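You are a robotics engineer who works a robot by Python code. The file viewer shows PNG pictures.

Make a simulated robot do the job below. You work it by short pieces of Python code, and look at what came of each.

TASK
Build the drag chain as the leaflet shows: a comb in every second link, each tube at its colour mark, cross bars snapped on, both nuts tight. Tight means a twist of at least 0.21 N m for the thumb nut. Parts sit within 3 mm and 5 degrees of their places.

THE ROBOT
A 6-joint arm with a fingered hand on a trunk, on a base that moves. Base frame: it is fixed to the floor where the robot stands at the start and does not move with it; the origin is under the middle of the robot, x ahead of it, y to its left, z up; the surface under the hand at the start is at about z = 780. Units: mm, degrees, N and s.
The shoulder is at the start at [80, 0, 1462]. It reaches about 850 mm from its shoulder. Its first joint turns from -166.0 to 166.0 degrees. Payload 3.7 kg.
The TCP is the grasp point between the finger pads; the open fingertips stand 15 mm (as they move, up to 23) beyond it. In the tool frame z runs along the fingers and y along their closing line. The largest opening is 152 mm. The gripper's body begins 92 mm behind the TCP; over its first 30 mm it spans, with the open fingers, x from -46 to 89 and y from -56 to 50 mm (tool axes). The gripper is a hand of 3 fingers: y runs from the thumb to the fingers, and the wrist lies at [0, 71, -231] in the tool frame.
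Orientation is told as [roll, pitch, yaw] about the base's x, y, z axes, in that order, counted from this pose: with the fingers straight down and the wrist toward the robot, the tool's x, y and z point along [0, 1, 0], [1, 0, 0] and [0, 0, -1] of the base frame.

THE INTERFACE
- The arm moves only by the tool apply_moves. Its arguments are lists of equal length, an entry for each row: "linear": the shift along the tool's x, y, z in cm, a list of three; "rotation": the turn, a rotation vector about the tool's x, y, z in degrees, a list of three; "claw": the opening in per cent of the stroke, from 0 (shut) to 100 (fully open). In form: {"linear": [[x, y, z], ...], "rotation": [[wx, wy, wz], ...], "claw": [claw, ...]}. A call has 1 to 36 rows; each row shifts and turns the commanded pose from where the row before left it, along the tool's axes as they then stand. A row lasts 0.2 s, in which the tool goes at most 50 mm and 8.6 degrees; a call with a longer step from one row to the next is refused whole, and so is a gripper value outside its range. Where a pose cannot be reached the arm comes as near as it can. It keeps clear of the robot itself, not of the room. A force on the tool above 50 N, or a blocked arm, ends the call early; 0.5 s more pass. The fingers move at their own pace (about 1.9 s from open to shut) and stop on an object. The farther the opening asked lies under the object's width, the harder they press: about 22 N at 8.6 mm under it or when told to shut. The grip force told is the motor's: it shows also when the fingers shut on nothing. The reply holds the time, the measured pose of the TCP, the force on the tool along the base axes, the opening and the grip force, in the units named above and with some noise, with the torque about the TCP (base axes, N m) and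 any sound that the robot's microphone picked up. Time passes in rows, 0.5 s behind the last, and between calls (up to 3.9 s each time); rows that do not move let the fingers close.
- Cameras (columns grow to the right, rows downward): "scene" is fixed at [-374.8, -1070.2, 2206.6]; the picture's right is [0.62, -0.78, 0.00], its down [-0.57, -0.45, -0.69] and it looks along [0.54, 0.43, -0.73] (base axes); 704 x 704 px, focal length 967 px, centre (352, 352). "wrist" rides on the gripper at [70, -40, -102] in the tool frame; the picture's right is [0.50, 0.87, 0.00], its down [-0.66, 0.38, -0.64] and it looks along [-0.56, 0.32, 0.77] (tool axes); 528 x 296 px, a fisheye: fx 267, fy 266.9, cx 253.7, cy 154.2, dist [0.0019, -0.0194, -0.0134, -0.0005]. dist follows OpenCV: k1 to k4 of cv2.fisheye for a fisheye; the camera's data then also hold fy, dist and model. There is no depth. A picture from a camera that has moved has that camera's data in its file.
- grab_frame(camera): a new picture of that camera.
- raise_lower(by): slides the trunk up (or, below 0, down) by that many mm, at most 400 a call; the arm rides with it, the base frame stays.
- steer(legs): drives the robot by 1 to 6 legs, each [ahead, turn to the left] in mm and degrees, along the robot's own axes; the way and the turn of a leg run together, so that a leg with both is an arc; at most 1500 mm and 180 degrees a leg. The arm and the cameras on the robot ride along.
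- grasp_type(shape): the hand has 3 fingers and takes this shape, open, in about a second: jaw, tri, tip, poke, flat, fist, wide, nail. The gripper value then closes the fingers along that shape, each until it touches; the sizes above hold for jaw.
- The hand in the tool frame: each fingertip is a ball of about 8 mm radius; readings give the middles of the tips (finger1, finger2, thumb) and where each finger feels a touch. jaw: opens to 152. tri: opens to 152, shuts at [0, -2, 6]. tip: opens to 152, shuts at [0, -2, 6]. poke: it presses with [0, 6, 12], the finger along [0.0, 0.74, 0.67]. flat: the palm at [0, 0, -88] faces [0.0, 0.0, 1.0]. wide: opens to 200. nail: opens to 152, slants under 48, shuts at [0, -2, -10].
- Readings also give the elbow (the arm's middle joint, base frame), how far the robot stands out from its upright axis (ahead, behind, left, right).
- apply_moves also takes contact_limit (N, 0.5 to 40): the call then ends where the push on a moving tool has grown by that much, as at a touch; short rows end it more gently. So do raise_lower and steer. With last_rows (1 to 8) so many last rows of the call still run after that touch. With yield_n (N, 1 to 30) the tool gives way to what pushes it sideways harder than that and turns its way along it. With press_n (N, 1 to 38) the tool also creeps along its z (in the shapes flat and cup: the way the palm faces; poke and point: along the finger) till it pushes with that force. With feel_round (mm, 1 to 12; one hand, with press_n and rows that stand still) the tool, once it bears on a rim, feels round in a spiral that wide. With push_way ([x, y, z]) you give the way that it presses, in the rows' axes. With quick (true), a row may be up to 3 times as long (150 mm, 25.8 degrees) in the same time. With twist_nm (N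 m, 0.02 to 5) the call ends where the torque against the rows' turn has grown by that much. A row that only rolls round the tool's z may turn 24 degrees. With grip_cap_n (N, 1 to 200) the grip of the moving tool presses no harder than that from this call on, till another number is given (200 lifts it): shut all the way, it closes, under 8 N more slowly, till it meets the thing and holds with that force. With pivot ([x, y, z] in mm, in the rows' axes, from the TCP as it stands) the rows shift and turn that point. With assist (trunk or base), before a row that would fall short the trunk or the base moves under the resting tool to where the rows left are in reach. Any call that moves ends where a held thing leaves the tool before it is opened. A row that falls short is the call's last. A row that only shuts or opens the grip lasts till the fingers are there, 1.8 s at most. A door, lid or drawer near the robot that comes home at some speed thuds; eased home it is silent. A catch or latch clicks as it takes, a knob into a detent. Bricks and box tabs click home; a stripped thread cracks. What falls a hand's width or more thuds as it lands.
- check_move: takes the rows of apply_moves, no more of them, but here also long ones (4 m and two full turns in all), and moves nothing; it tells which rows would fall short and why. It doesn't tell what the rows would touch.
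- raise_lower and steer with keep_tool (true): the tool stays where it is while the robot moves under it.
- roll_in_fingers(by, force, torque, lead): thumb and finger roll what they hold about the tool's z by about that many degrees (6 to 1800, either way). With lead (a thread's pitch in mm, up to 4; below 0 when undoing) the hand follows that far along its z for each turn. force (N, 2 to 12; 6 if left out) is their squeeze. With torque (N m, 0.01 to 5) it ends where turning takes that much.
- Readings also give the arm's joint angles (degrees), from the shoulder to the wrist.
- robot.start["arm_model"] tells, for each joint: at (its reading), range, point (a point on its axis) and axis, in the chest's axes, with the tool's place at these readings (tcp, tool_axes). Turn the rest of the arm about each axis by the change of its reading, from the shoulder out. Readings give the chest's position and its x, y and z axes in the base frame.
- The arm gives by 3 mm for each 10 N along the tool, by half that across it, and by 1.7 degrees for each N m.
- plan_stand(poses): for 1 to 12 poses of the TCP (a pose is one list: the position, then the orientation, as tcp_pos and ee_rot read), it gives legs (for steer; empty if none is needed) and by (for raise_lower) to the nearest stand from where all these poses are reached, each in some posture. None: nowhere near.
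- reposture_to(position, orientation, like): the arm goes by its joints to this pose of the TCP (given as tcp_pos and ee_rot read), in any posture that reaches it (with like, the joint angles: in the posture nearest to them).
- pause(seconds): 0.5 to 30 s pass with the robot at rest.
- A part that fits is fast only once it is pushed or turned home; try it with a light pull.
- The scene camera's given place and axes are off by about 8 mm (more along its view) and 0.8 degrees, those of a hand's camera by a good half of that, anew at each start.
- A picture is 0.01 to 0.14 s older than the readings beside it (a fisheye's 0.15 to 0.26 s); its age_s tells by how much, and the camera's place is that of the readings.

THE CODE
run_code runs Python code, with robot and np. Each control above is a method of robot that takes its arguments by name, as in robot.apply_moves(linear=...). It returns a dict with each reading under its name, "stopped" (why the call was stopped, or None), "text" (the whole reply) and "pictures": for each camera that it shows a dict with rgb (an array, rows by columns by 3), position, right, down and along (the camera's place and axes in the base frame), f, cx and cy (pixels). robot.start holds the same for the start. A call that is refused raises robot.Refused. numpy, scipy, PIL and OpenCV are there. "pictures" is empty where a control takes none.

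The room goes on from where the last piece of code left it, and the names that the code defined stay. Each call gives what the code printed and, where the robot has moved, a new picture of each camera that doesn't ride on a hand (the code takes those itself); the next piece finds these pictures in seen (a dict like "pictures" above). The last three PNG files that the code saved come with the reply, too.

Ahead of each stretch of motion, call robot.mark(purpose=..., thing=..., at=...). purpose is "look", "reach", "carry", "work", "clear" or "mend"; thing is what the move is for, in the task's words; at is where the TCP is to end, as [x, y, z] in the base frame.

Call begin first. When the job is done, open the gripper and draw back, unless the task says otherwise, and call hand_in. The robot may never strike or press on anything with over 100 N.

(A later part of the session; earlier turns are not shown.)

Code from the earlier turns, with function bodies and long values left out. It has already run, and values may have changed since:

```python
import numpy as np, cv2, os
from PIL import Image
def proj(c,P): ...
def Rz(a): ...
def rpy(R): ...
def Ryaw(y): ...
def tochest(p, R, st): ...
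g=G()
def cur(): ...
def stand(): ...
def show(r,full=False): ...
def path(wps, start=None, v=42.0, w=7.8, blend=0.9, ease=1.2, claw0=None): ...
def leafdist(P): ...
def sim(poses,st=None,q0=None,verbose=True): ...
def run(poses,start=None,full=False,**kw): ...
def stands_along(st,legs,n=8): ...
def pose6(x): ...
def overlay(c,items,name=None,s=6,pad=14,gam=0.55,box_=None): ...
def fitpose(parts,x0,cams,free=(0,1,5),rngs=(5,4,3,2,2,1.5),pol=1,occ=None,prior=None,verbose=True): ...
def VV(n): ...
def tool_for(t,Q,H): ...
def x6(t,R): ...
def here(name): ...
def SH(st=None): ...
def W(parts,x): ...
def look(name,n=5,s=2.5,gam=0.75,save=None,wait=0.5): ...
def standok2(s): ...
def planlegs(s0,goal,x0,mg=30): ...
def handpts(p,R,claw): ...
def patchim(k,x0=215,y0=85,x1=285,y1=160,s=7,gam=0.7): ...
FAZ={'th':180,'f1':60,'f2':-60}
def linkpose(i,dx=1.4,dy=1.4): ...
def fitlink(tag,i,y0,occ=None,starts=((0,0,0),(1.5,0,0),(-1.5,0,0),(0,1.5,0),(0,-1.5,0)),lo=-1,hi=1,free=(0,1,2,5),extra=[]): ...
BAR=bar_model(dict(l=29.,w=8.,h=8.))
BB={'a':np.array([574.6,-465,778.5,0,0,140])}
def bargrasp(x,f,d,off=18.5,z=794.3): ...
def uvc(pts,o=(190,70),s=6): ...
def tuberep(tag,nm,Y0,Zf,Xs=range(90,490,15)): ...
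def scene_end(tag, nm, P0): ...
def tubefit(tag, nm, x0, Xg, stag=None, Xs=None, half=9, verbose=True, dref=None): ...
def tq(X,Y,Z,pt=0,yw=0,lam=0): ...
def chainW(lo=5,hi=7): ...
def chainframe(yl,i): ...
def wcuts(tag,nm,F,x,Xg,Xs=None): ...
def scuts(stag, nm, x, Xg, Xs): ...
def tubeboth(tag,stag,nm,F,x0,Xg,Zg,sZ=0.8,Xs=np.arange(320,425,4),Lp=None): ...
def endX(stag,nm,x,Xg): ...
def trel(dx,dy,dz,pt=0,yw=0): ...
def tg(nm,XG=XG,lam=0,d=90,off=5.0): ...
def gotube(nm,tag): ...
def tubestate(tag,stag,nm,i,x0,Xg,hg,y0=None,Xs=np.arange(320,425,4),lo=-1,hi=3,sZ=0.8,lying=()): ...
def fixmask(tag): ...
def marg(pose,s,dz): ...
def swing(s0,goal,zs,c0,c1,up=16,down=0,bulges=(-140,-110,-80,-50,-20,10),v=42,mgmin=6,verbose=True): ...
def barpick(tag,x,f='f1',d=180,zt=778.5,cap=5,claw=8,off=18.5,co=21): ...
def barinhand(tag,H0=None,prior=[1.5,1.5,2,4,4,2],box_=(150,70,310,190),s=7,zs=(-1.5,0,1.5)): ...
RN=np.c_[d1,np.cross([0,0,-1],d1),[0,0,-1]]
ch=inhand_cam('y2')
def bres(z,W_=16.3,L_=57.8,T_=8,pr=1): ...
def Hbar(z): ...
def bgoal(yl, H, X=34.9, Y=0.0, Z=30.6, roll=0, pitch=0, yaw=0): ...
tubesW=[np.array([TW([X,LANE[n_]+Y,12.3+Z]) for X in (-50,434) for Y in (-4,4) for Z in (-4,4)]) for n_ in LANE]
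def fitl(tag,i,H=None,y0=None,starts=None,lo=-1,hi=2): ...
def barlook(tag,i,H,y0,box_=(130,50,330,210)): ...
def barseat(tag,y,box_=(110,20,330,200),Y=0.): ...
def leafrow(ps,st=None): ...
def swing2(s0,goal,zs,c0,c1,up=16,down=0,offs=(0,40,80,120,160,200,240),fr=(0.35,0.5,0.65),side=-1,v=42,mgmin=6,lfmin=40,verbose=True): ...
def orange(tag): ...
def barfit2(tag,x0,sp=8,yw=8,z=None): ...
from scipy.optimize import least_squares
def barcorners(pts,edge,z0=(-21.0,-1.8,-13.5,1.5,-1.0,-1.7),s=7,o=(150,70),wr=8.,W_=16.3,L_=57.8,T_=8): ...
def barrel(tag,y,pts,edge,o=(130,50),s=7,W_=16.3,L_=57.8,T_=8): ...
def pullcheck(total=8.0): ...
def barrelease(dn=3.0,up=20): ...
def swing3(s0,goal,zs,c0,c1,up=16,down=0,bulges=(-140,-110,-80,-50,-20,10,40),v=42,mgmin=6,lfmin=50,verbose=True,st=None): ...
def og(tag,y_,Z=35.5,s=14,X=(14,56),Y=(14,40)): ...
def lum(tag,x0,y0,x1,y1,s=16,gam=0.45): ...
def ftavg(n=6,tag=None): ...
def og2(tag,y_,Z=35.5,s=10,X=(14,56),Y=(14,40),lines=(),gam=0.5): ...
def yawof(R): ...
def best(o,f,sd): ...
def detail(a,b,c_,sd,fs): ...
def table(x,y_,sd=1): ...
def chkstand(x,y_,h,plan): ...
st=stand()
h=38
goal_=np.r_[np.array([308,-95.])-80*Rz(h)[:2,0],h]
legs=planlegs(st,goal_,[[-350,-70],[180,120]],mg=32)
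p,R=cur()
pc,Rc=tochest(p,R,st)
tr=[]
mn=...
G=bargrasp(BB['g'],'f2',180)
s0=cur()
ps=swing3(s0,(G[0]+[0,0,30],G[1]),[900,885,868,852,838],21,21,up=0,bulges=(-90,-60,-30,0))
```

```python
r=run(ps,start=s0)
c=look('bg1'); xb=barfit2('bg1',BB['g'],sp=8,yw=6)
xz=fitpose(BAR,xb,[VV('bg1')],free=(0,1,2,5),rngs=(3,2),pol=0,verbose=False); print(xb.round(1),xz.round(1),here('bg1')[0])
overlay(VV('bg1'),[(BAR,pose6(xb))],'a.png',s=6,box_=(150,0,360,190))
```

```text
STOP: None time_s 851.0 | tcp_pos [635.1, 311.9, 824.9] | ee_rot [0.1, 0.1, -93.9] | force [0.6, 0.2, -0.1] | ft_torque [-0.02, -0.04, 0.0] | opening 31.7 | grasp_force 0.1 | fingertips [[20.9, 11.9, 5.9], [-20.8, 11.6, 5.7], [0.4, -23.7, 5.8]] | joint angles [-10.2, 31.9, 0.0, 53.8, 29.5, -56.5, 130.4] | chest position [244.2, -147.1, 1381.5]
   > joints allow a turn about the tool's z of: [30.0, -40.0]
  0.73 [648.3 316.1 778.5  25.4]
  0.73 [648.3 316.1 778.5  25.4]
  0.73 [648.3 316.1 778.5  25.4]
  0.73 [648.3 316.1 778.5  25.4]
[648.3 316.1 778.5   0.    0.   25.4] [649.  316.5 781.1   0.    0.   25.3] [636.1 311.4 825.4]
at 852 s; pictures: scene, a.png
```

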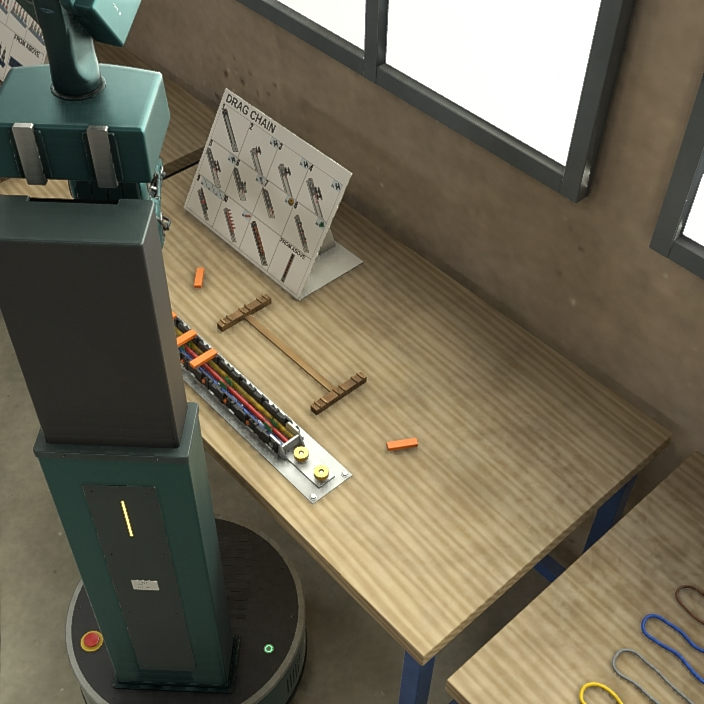

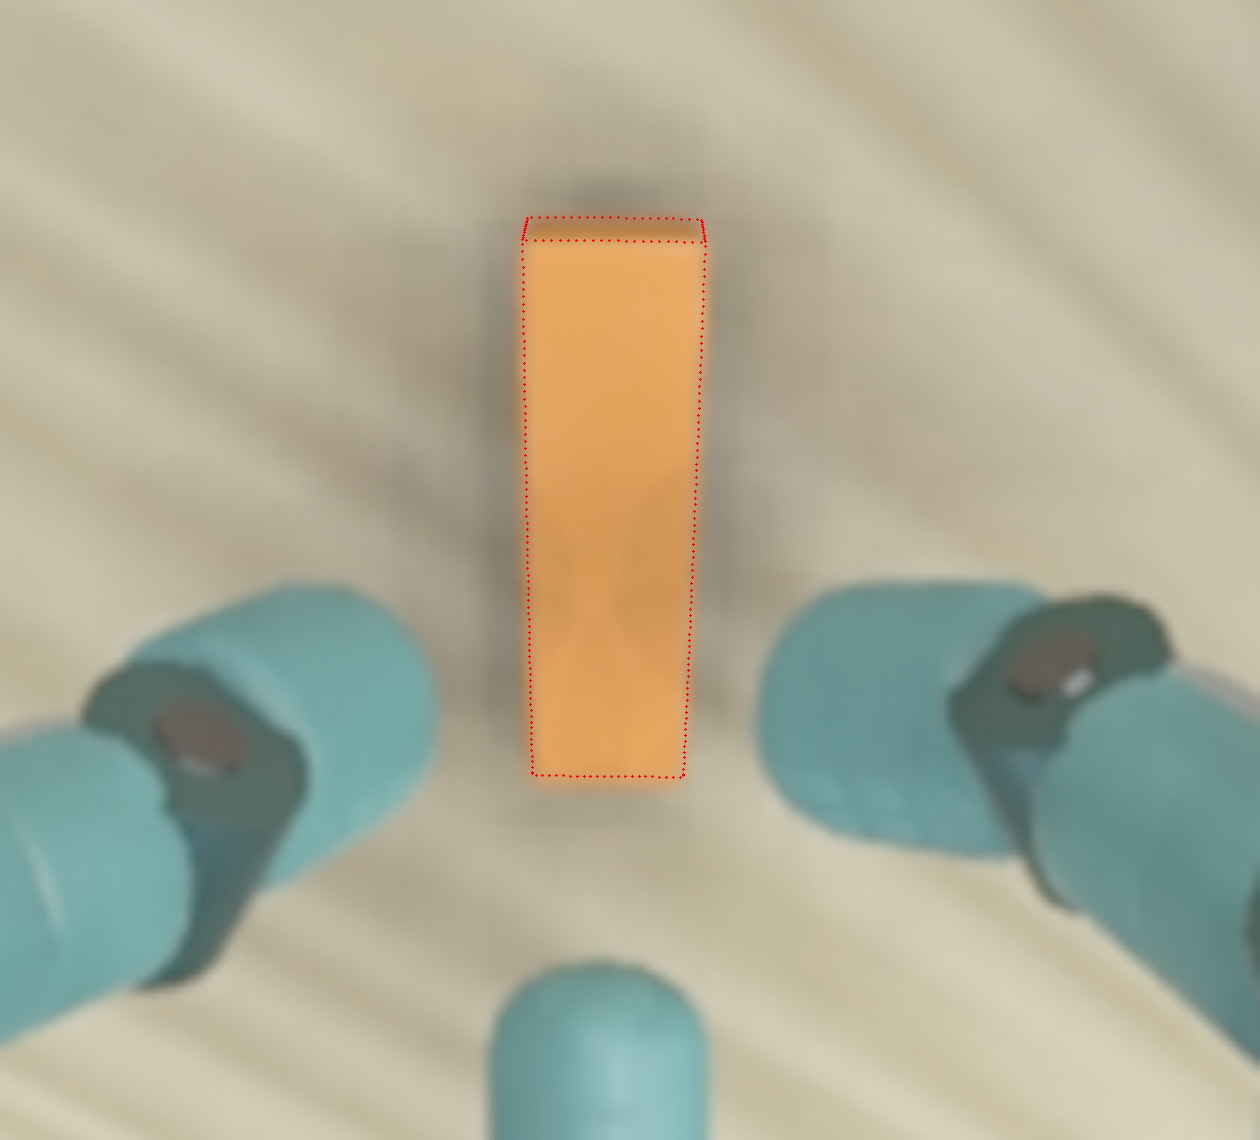

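```python
xb=(0.3*xb+0.7*xz); xb[2]=778.5
r=barpick('bg1',xb,f='f2',d=180,zt=779.0,cap=6); g.claw=8
c=look('bg2',wait=0.6); print(g.last['tcp_pos'],g.last['grasp_force'],g.last.get('touch'),g.last['fingertips'],g.last.get('mean force'))
Image.fromarray(patchim('bg2',180,20,330,190,7,0.6)).save('a.png')
```

```text
rows 10 margin 42 maxdq 2 leaflet 127 armlow 991 end [-10.0, 33.0, 44.0, 32.0, -49.0, 126.0]  
STOP: None time_s 855.1 | tcp_pos [630.4, 308.5, 796.0] | ee_rot [-0.1, 0.1, -94.4] | force [-0.4, 0.5, 0.6] | ft_torque [0.03, -0.01, 0.0] | opening 19.3 | grasp_force 4.9 | fingertips [[14.9, 9.1, 6.0], [-14.7, 7.7, 6.3], [0.9, -18.0, 6.4]] | joint angles [-10.3, 32.3, 0.0, 46.4, 31.8, -50.1, 126.6] | chest position [244.4, -146.9, 1381.4]
   > touch: [[11.1, 3.0, 6.0], [-8.3, 4.9, 5.4], [3.8, -11.2, 5.7]]
   > joints allow a turn about the tool's z of: [30.0, -30.0]
   > a touch in row 9; it went on from row 11
[631.1, 308.9, 796.0] 4.3 [[11.0, 3.5, 6.2], [-7.7, 4.9, 5.1], [2.2, -12.1, 6.1]] [[14.2, 7.9, 5.1], [-14.1, 8.2, 4.8], [-0.6, -17.3, 6.6]] [-0.23, 0.06, 0.3]
at 856 s; pictures: scene, a.png
```

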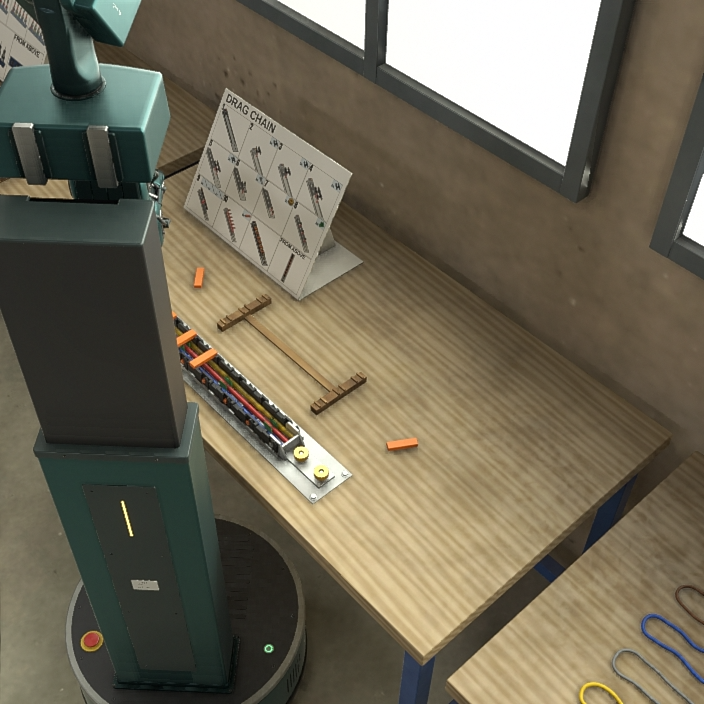

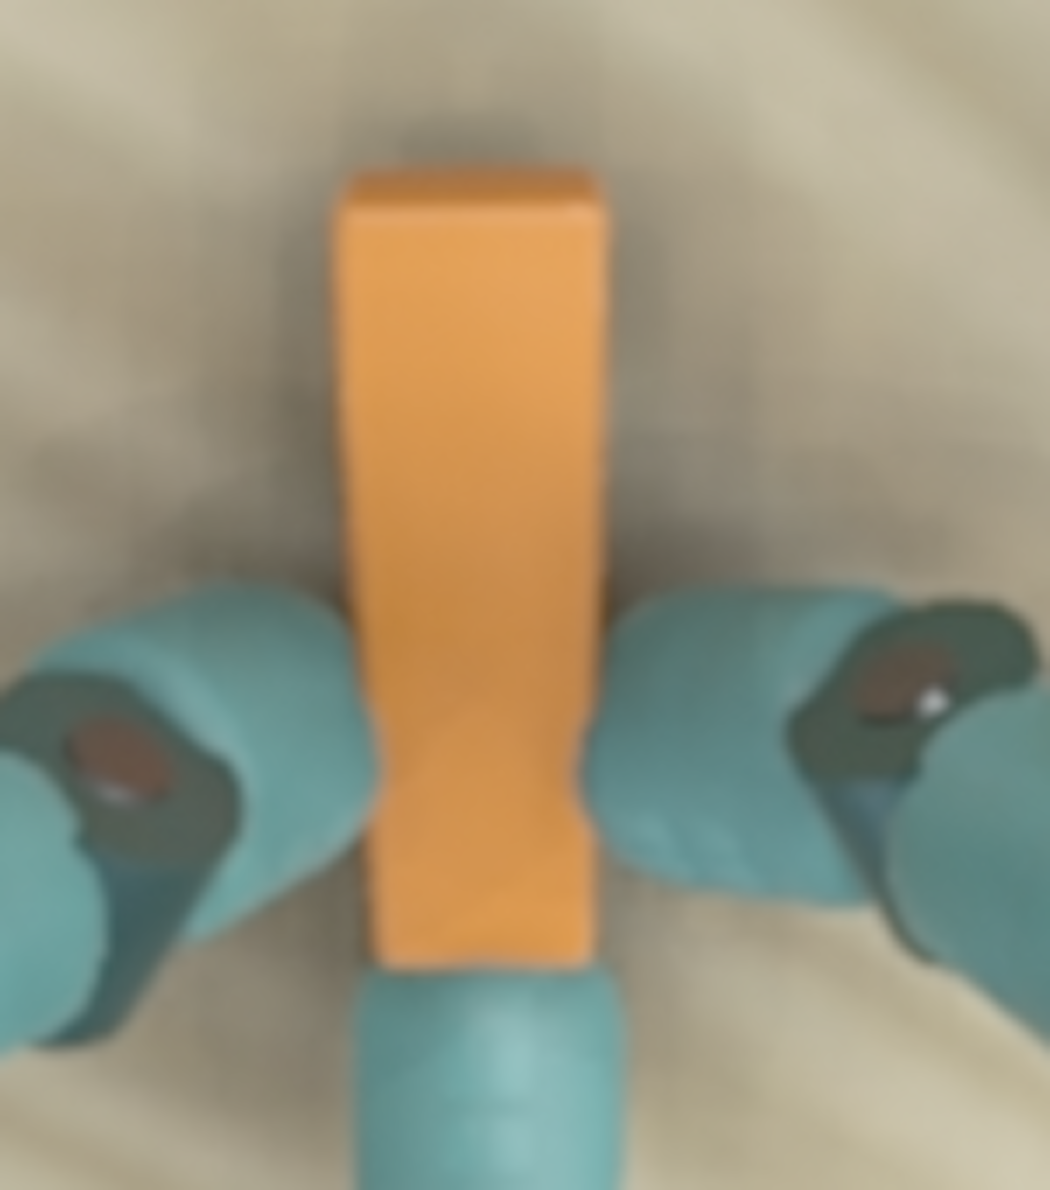

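```python
def RNf(f): return Ryaw(-FAZ[f]).T
print(np.abs(RNf('f1')-RN).max())
def Hb(z,f): t,Q=pose6(z); return RNf(f)@t,RNf(f)@Q
def barc2(pts,f='f2',z0=(-20,0,-14,0,0,0),s=7,o=(180,20),W_=16.3,L_=57.6,T_=8,zp=-14,zs=1.0):
    U=uvc(pts,o=o,s=s)
    def fn(z):
        t,Q=pose6(z[:6]); best=None
        for sg_ in (1,):
            Pm=np.array([[-L_/2,a*W_/2,T_] for a in (1,-1)]+[[L_/2,a*W_/2,T_] for a in (1,-1)]); uv=proj(ch,(Pm@Q.T+t)@RNf(f).T)
            if uv[0,0]>uv[1,0]: uv=uv[[1,0,3,2]]
        return np.r_[((uv-U)/0.3).ravel(),z[3]/2,z[4]/2,(z[2]-zp)/zs]
    o_=least_squares(fn,np.array(z0,float)); print(o_.x.round(2).tolist(),'res',(o_.fun[:8]*0.3).round(1)); return o_.x
z_g=barc2([(335,208),(608,208),(378,968),(595,968)])
barc2([(335,208),(608,208),(378,968),(595,968)],zs=10)
H=Hb(z_g,'f2'); p,R=here('bg2'); print(x6(p+R@H[0],R@H[1]).round(1))
xa=fitpose(BAR,x6(p+R@H[0],R@H[1]),[VV('bg2')],free=(0,1,2,5),rngs=(3,2),pol=0,verbose=False); print(xa.round(1))
def bgoal2(yl,H,X=34.9,Y=0.,Z=30.6,d=180,roll=0,pitch=0,yaw=0):
    ty,Qy=pose6(yl); tr,Qr=pose6([X,Y,Z,roll,pitch,90+d+yaw]); return tool_for(ty+Qy@tr,Qy@Qr,H)
yl=linkpose(4,0.5,0.3)+[0,0,-0.3,0,0,0]; Gf=bgoal2(yl,H); ty,Qy=pose6(yl); print('tips in link',((Gf[0]+np.array(g.last['fingertips'])@Gf[1].T-ty)@Qy).round(1).tolist())
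s0=here('bg2')
ps=swing3(s0,bgoal2(yl,H,Z=45),[830,845,854,856,854],8,8,up=22,down=10,v=38,bulges=(-30,0,30,60),mgmin=4)
print([p_.round().tolist() for p_,R_,c_ in ps])
overlay(VV('bg2'),[(BAR,(p+R@H[0],R@H[1]))],'a.png',s=7,box_=(180,20,330,190))
```

```text
1.6653345369377348e-16
[-17.61, 0.02, -14.43, 0.78, -2.6, 0.42] res [-0.2  0.2  0.2 -0.2 -0.  -0.1 -0.   0. ]
[-17.48, 0.02, -14.63, 0.76, -2.79, 0.42] res [-0.1  0.2  0.1 -0.2 -0.  -0.1 -0.   0. ]
[ 647.6  316.5  781.8    0.7   -2.4 -153.9]
[ 647.6  316.6  782.     0.7   -2.4 -153.9]
tips in link [[48.9, -9.8, 39.3], [34.8, -34.3, 38.7], [19.6, -9.7, 38.2]]
-30 rows 16 len 496 margin 18 col 64 leaf 128
0 rows 16 len 512 margin 18 col 69 leaf 117
30 rows 17 len 533 margin 18 col 71 leaf 102
60 rows 17 len 556 margin 18 col 72 leaf 84
best True 30
rows 17 margin 18 maxdq 10 leaflet 102 armlow 976 end [77.0, -32.0, 129.0, 42.0, -94.0, 93.0]  
[[634.0, 303.0, 806.0], [640.0, 281.0, 821.0], [650.0, 248.0, 826.0], [658.0, 213.0, 831.0], [662.0, 178.0, 836.0], [662.0, 143.0, 842.0], [659.0, 108.0, 847.0], [651.0, 73.0, 850.0], [639.0, 40.0, 853.0], [622.0, 8.0, 855.0], [602.0, -21.0, 855.0], [578.0, -47.0, 855.0], [550.0, -70.0, 855.0], [520.0, -88.0, 854.0], [487.0, -102.0, 852.0], [459.0, -112.0, 845.0], [449.0, -116.0, 841.0]]
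at 856 s; pictures: a.png
```

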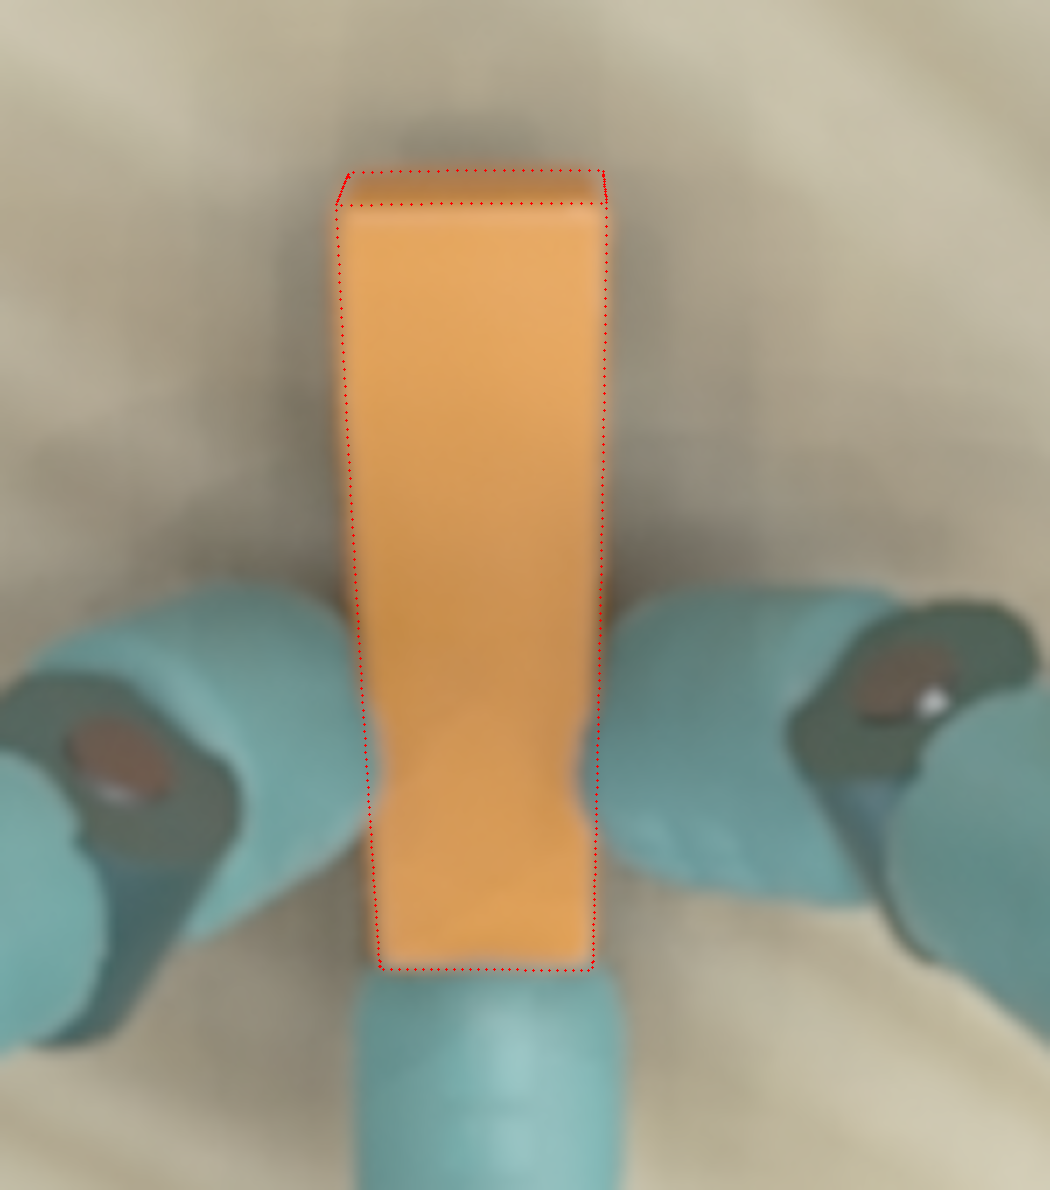

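```python
z_g=np.array([-18.0,0.02,-14.0,0.5,-1.5,0.42]); H=Hb(z_g,'f2'); Gf=bgoal2(yl,H)
ps=swing3(s0,bgoal2(yl,H,Z=45),[830,845,854,856,854],8,8,up=22,down=10,v=38,bulges=(0,15,30),mgmin=4)
robot.mark(purpose='carry',thing='cross bar',at=Gf[0].round(1).tolist())
r=run(ps,start=s0)
def fitl2(tag,i,H=None,y0=None,starts=None,lo=-1,hi=1,bars=(),d=180):
    fixmask(tag); p,R=here(tag); y0=linkpose(i,0.5,0.3)+[0,0,-0.3,0,0,0] if y0 is None else y0
    occ=list(tubesW)+([W(BAR,x6(p+R@H[0],R@H[1]))[0]] if H is not None else []); t0_,Q0=pose6(y0)
    for j in bars: tr,Qr=pose6([35+69.7*(j-i),0,30.6,0,0,90]); occ.append(W(BAR,x6(t0_+Q0@tr,Q0@Qr))[0])
    y,M=fitlink(tag,i,y0,occ=occ,starts=starts or [(dx,dy,dz) for dx in (-2,0,2) for dy in (-3,-1.5,0,1.5,3) for dz in (0,1.5)],lo=lo,hi=hi,extra=[])
    if H is not None:
        ty,Qy=pose6(y); print('bar in link',x6(Qy.T@(p+R@H[0]-ty),Qy.T@R@H[1]@Rz(-90-d)).round(2).tolist())
    return y,M,occ
c=look('bg3'); y,M,occ=fitl2('bg3',4,H,bars=(3,))
p,R=here('bg3'); print(y-linkpose(4,0,0), g.last['grasp_force'])
overlay(VV('bg3'),[(M,pose6(y),occ),(BAR,(p+R@H[0],R@H[1]))],'a.png',s=5,box_=(110,0,400,220))
Image.fromarray(og2('bg3',y,X=(-50,100),Y=(-45,45),s=10,lines=(26-69.7,44-69.7,26,44))).save('b.png')
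```

```text
0 rows 16 len 512 margin 18 col 69 leaf 116
15 rows 16 len 521 margin 18 col 70 leaf 109
30 rows 17 len 532 margin 18 col 71 leaf 101
best True 30
rows 17 margin 18 maxdq 10 leaflet 101 armlow 976 end [75.0, -32.0, 129.0, 41.0, -94.0, 95.0]  
STOP: None time_s 859.6 | tcp_pos [447.2, -116.3, 844.2] | ee_rot [1.0, 0.8, -130.0] | force [-0.3, 0.4, 0.1] | ft_torque [0.0, 0.0, -0.05] | opening 19.7 | grasp_force 4.6 | fingertips [[14.2, 7.9, 5.1], [-14.1, 8.2, 4.8], [-0.6, -17.3, 6.6]] | joint angles [75.5, -32.2, 0.0, 129.6, 40.9, -94.2, 94.9] | chest position [244.5, -147.3, 1381.5]
   > touch: [[11.3, 2.5, 5.5], [-8.0, 5.3, 4.6], [2.2, -10.3, 5.7]]
   > joints allow a turn about the tool's z of: [40.0, -30.0]
  score 0.305 [-0.5, -2.39, 0.28, 0.0, 0.0, 0.06]
  score 0.303 [-0.55, -2.42, 0.23, 0.0, 0.0, 0.09]
  score 0.295 [-0.46, -2.35, 0.46, 0.0, 0.0, 0.05]
  score 0.290 [-0.55, -2.42, 0.26, 0.0, 0.0, 0.09]
bar in link [35.8, 0.01, 47.56, -0.21, -0.36, -0.36]
[-2.1  0.3 -0.   0.   0.   0.1] 4.3
at 860 s; pictures: scene, a.png, b.png
```

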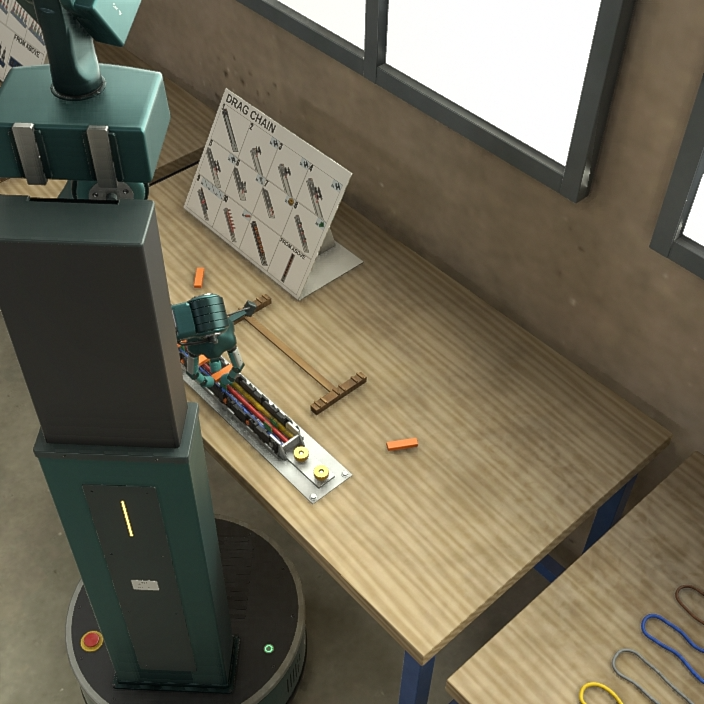

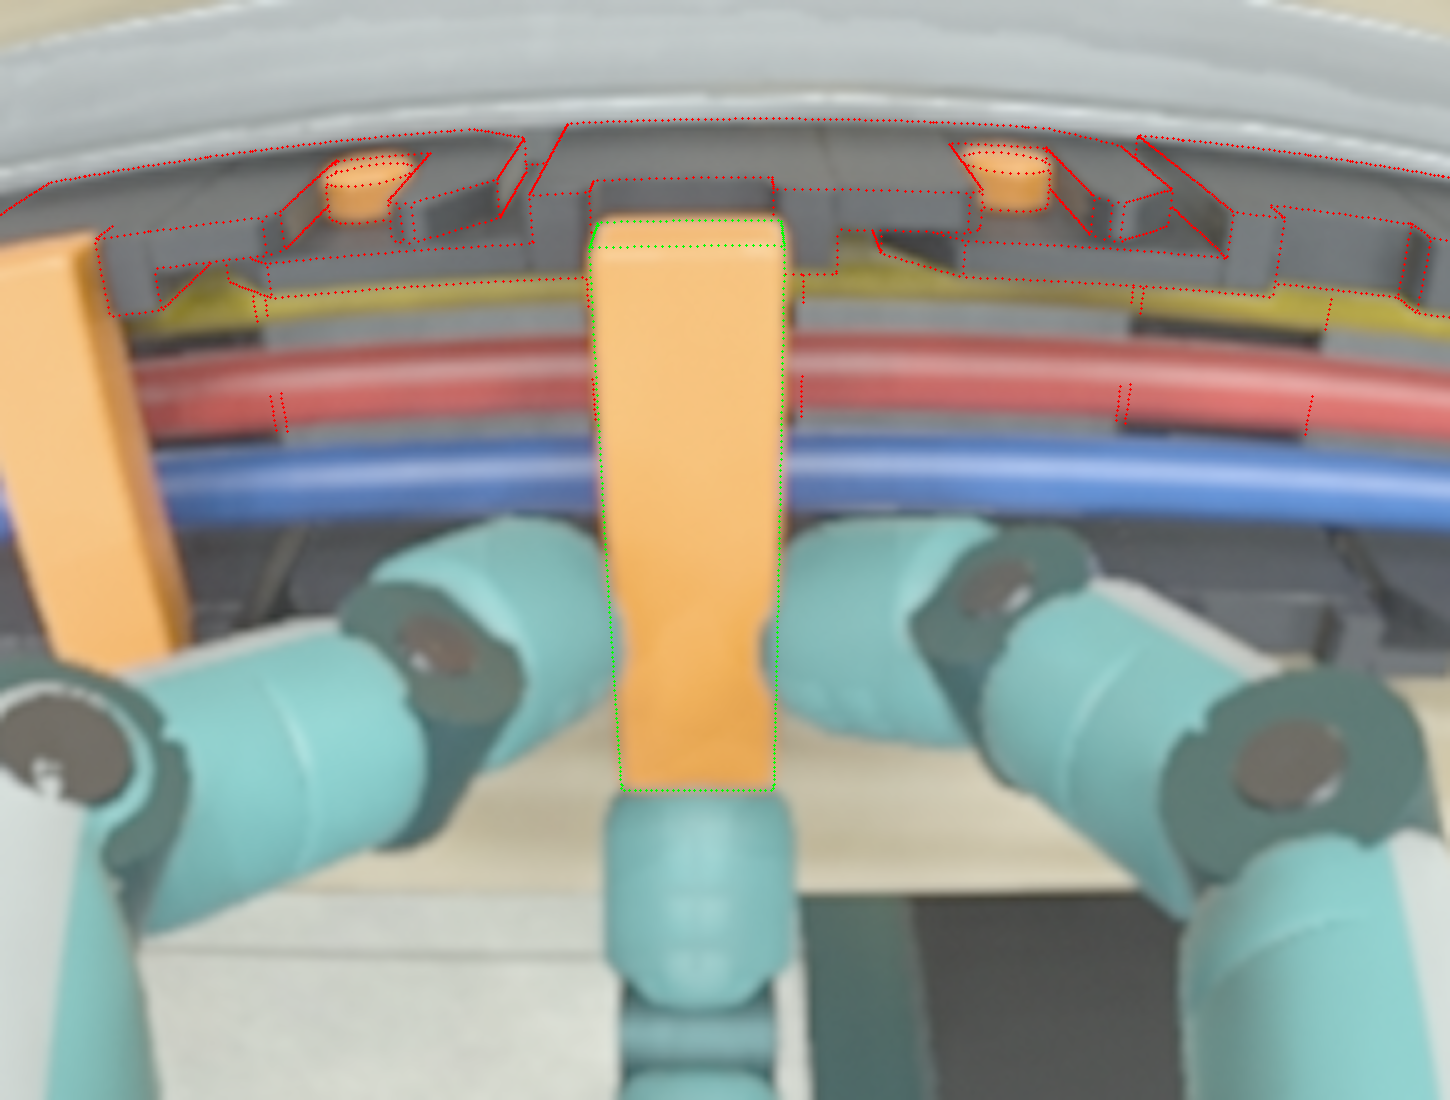

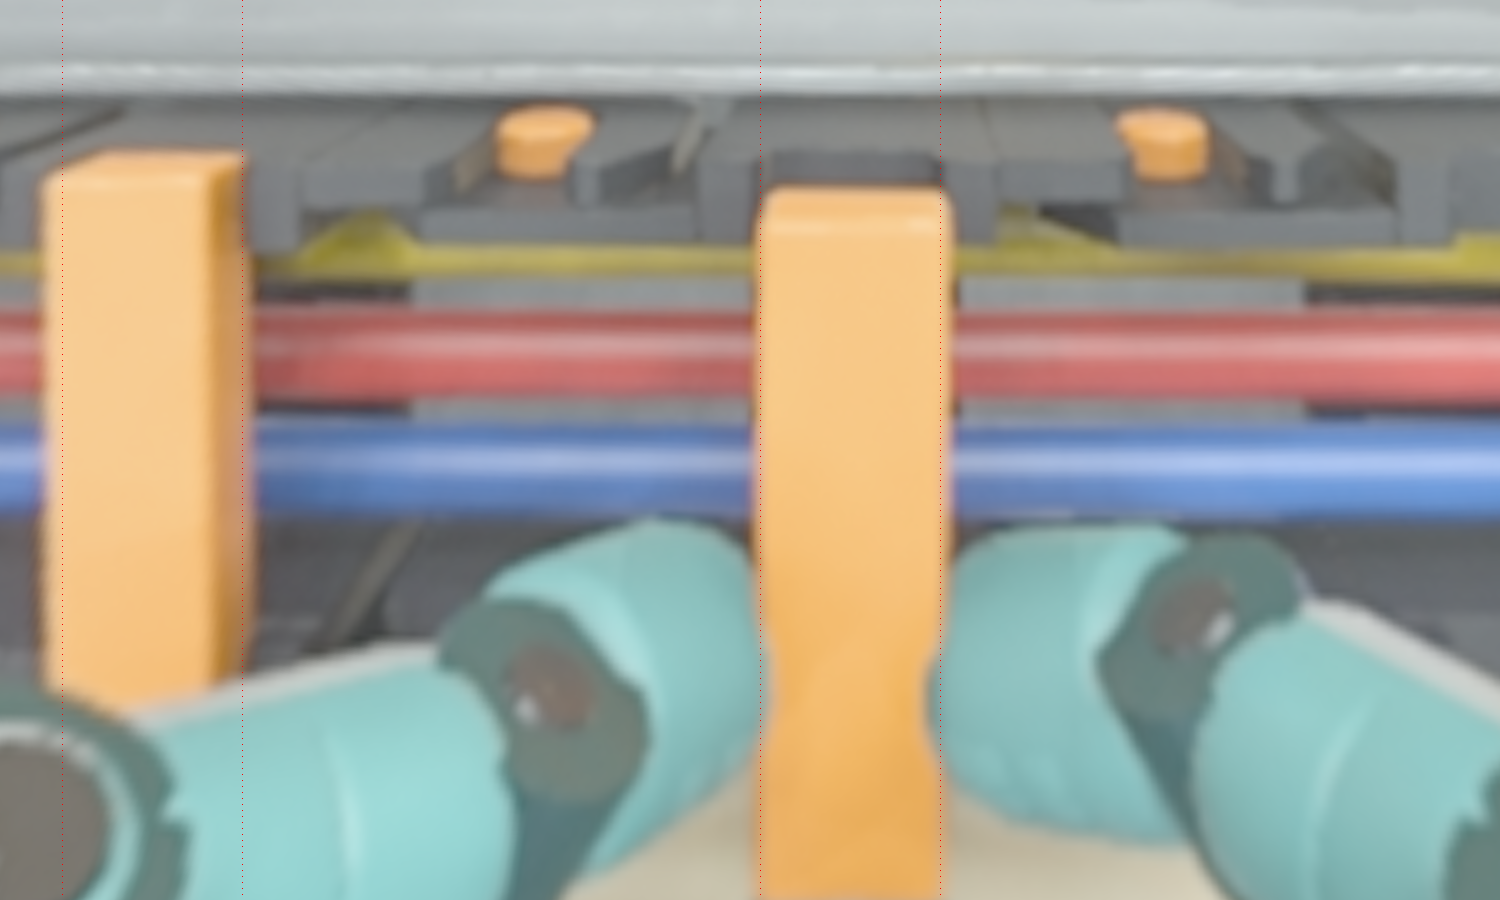

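```python
z_g=np.array([-17.9,0.02,-14.3,0.5,-2.3,0.42]); H=Hb(z_g,'f2')
s0=here('bg3'); p,R=s0; ty,Qy=pose6(y); print(x6(Qy.T@(p+R@H[0]-ty),Qy.T@R@H[1]@Rz(-270)).round(2).tolist())
ps=path([bgoal2(y,H,X=35.0,Y=0,Z=41,pitch=-0.6)+(8,),bgoal2(y,H,X=35.0,Y=0,Z=37.5,pitch=-0.6)+(8,)],start=s0,v=3.5,w=1,blend=0.4,ease=0.8)
sim(ps); r=run(ps,start=s0,contact_limit=2.5)
def barlook2(tag,i,H,y0,bars=(),d=180):
    c=look(tag); y,M,occ=fitl2(tag,i,H,y0=y0,starts=[(dx,dy,0) for dx in (-1,0,1) for dy in (-1,0,1)],bars=bars,d=d); p,R=here(tag); ty,Qy=pose6(y)
    print('tips',((p+c['tips']@R.T-ty)@Qy).round(1).tolist(),'F',g.last.get('mean force'),'T',g.last['ft_torque'],'grip',g.last['grasp_force'])
    items=[(M,pose6(y),occ)]+([(BAR,(p+R@H[0],R@H[1]))] if H is not None else [])
    overlay(VV(tag),items,'a.png',s=5,box_=(110,0,400,200))
    Image.fromarray(og2(tag,y,X=(-50,100),Y=(-45,45),s=10,lines=(26-69.7,44-69.7,26,44))).save('b.png'); return y
y=barlook2('bg4',4,H,y,bars=(3,))
```

```text
[35.79, -0.09, 47.26, -1.01, -0.36, -0.35]
rows 4 margin 18 maxdq 1 leaflet 262 armlow 999 end [76.0, -32.0, 127.0, 41.0, -93.0, 93.0]  
STOP: None time_s 861.3 | tcp_pos [446.7, -114.2, 833.0] | ee_rot [1.2, 1.3, -130.0] | force [0.3, 0.7, -0.3] | ft_torque [0.0, -0.01, 0.03] | opening 19.9 | grasp_force 4.7 | fingertips [[14.2, 7.9, 5.1], [-14.1, 8.2, 4.8], [-0.6, -17.3, 6.6]] | joint angles [75.6, -32.6, 0.0, 127.6, 41.2, -92.3, 93.2] | chest position [244.4, -147.1, 1381.5]
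   > touch: [[10.8, 2.4, 4.6], [-8.1, 4.7, 4.7], [2.1, -11.2, 4.7]]
   > joints allow a turn about the tool's z of: [40.0, -30.0]
  score 0.302 [1.26, 0.92, 0.25, 0.0, 0.0, 0.12]
  score 0.299 [1.25, 0.94, 0.18, 0.0, 0.0, 0.11]
  score 0.298 [1.26, 0.94, 0.24, 0.0, 0.0, 0.11]
  score 0.289 [1.25, 0.91, 0.09, 0.0, 0.0, 0.14]
bar in link [33.86, -0.76, 37.67, -0.58, -0.14, -0.38]
tips [[47.7, -10.8, 46.5], [33.5, -35.2, 46.1], [18.5, -10.5, 45.2]] F [-0.17, -0.07, 0.02] T [0.01, -0.01, -0.05] grip 4.2
at 862 s; pictures: scene, a.png, b.png
```

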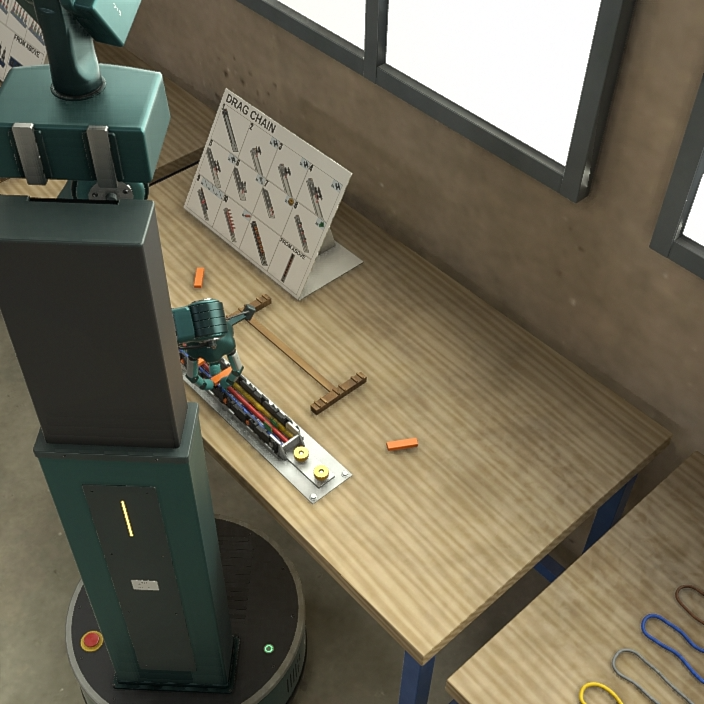

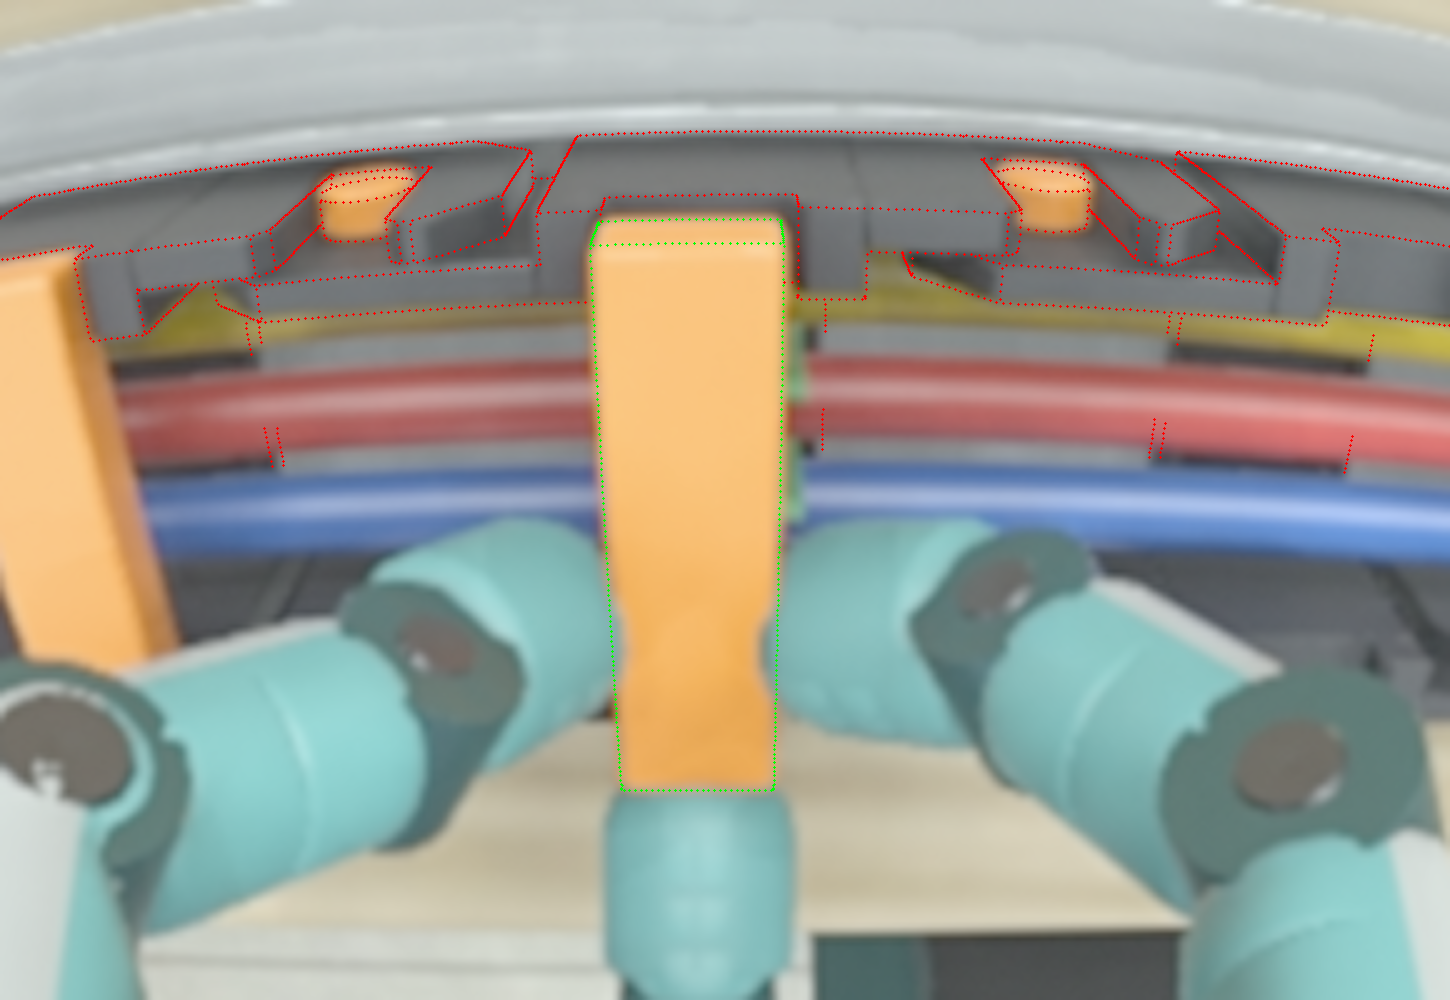

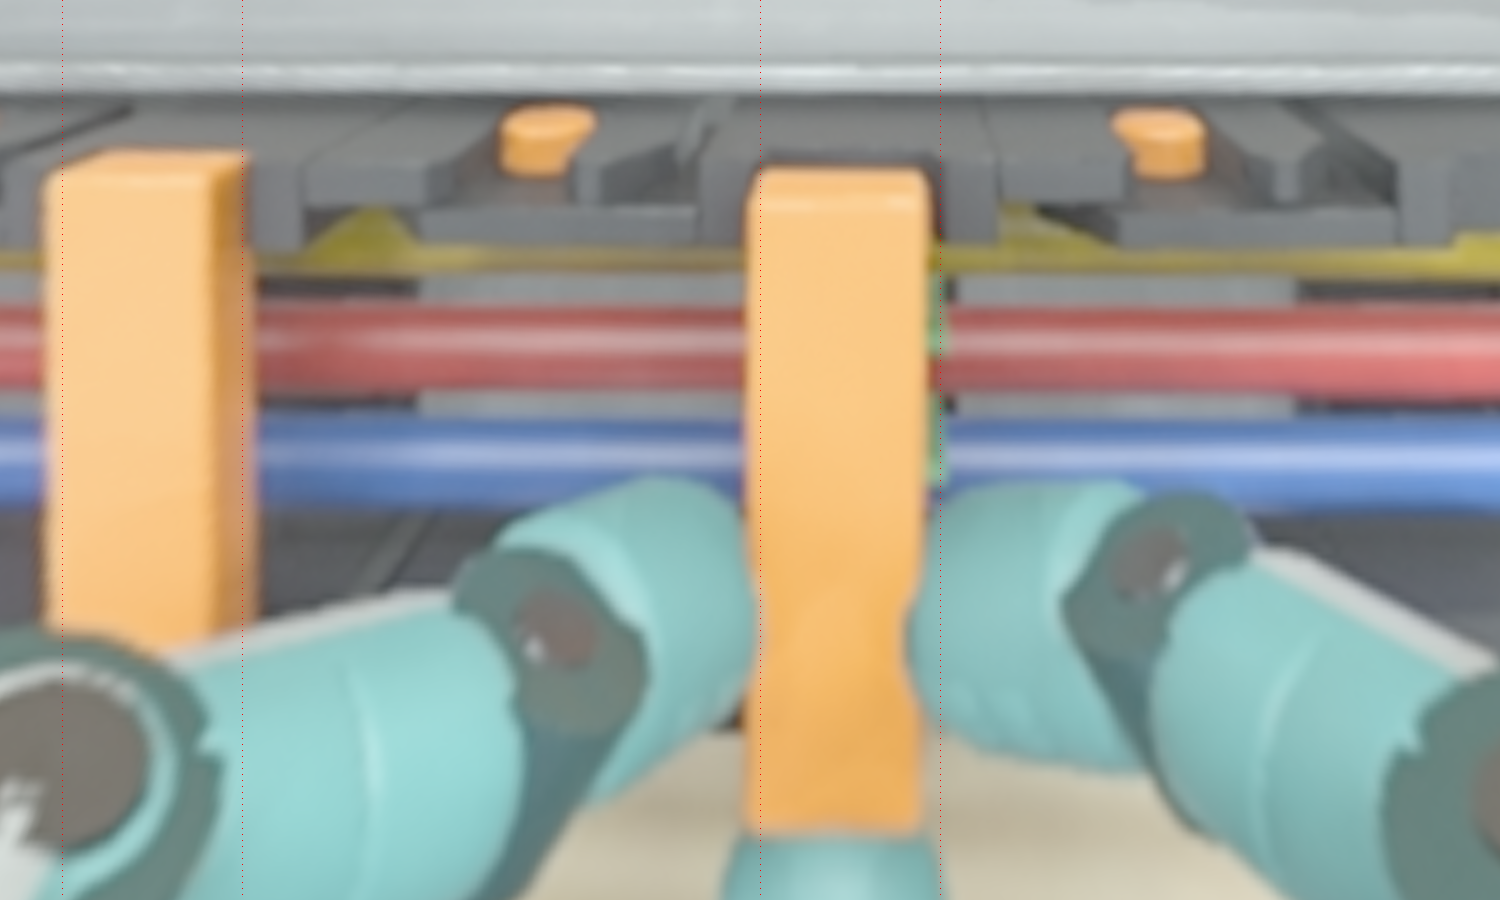

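```python
s0=here('bg4'); p,R=s0; ty,Qy=pose6(y)
dX_,dY_=1.05,0.45
ds=[(dX_*0.6,dY_*0.6,-0.3),(dX_,dY_,-1.0)]+[(dX_,dY_,-z) for z in (2.1,3.3,4.5,5.7,6.9,8.1,9.3,10.3)]
ps=[(p+Qy@np.array(d),R,8) for d in ds]
sim(ps); r=run(ps,start=s0,contact_limit=3)
y=barlook2('bg5',4,H,y,bars=(3,))
```

```text
rows 10 margin 20 maxdq 0 leaflet 257 armlow 995 end [76.0, -32.0, 125.0, 41.0, -91.0, 92.0]  
STOP: stopped in row 10: the force on the tool changed by as much as was asked; the commanded pose now lies on the row's line, as far along as the tool got time_s 864.4 | tcp_pos [447.7, -115.9, 826.2] | ee_rot [1.2, 1.3, -130.0] | force [-1.1, 0.6, 1.8] | ft_torque [0.04, -0.02, 0.02] | opening 19.0 | grasp_force 5.1 | fingertips [[14.2, 7.9, 5.1], [-14.1, 8.2, 4.8], [0.0, -16.5, 5.1]] | joint angles [76.0, -32.2, 0.0, 125.7, 41.2, -91.4, 91.9] | chest position [244.2, -147.0, 1381.5]
   > touch: [[10.8, 3.4, 5.2], [-7.9, 4.3, 5.1], [3.1, -10.3, 6.2]]
   > joints allow a turn about the tool's z of: [40.0, -30.0]
   > stopped in row 10: the force on the tool changed by as much as was asked; the commanded pose now lies on the row's line, as far along as the tool got
  score 0.216 [-0.48, 0.72, -1.13, 0.0, 0.0, -0.01]
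  score 0.215 [-0.65, 0.56, 0.1, 0.0, 0.0, -0.03]
  score 0.215 [-0.47, 0.68, -1.05, 0.0, 0.0, 0.0]
  score 0.211 [-0.5, 0.72, -0.99, 0.0, 0.0, -0.03]
bar in link [35.29, 0.02, 30.11, -0.59, -0.05, -0.4]
tips [[49.1, -10.0, 38.9], [34.8, -33.3, 36.8], [20.9, -9.7, 39.1]] F [-0.21, 0.4, 1.84] T [0.01, 0.0, 0.03] grip 5.5
at 865 s; pictures: scene, a.png, b.png
```

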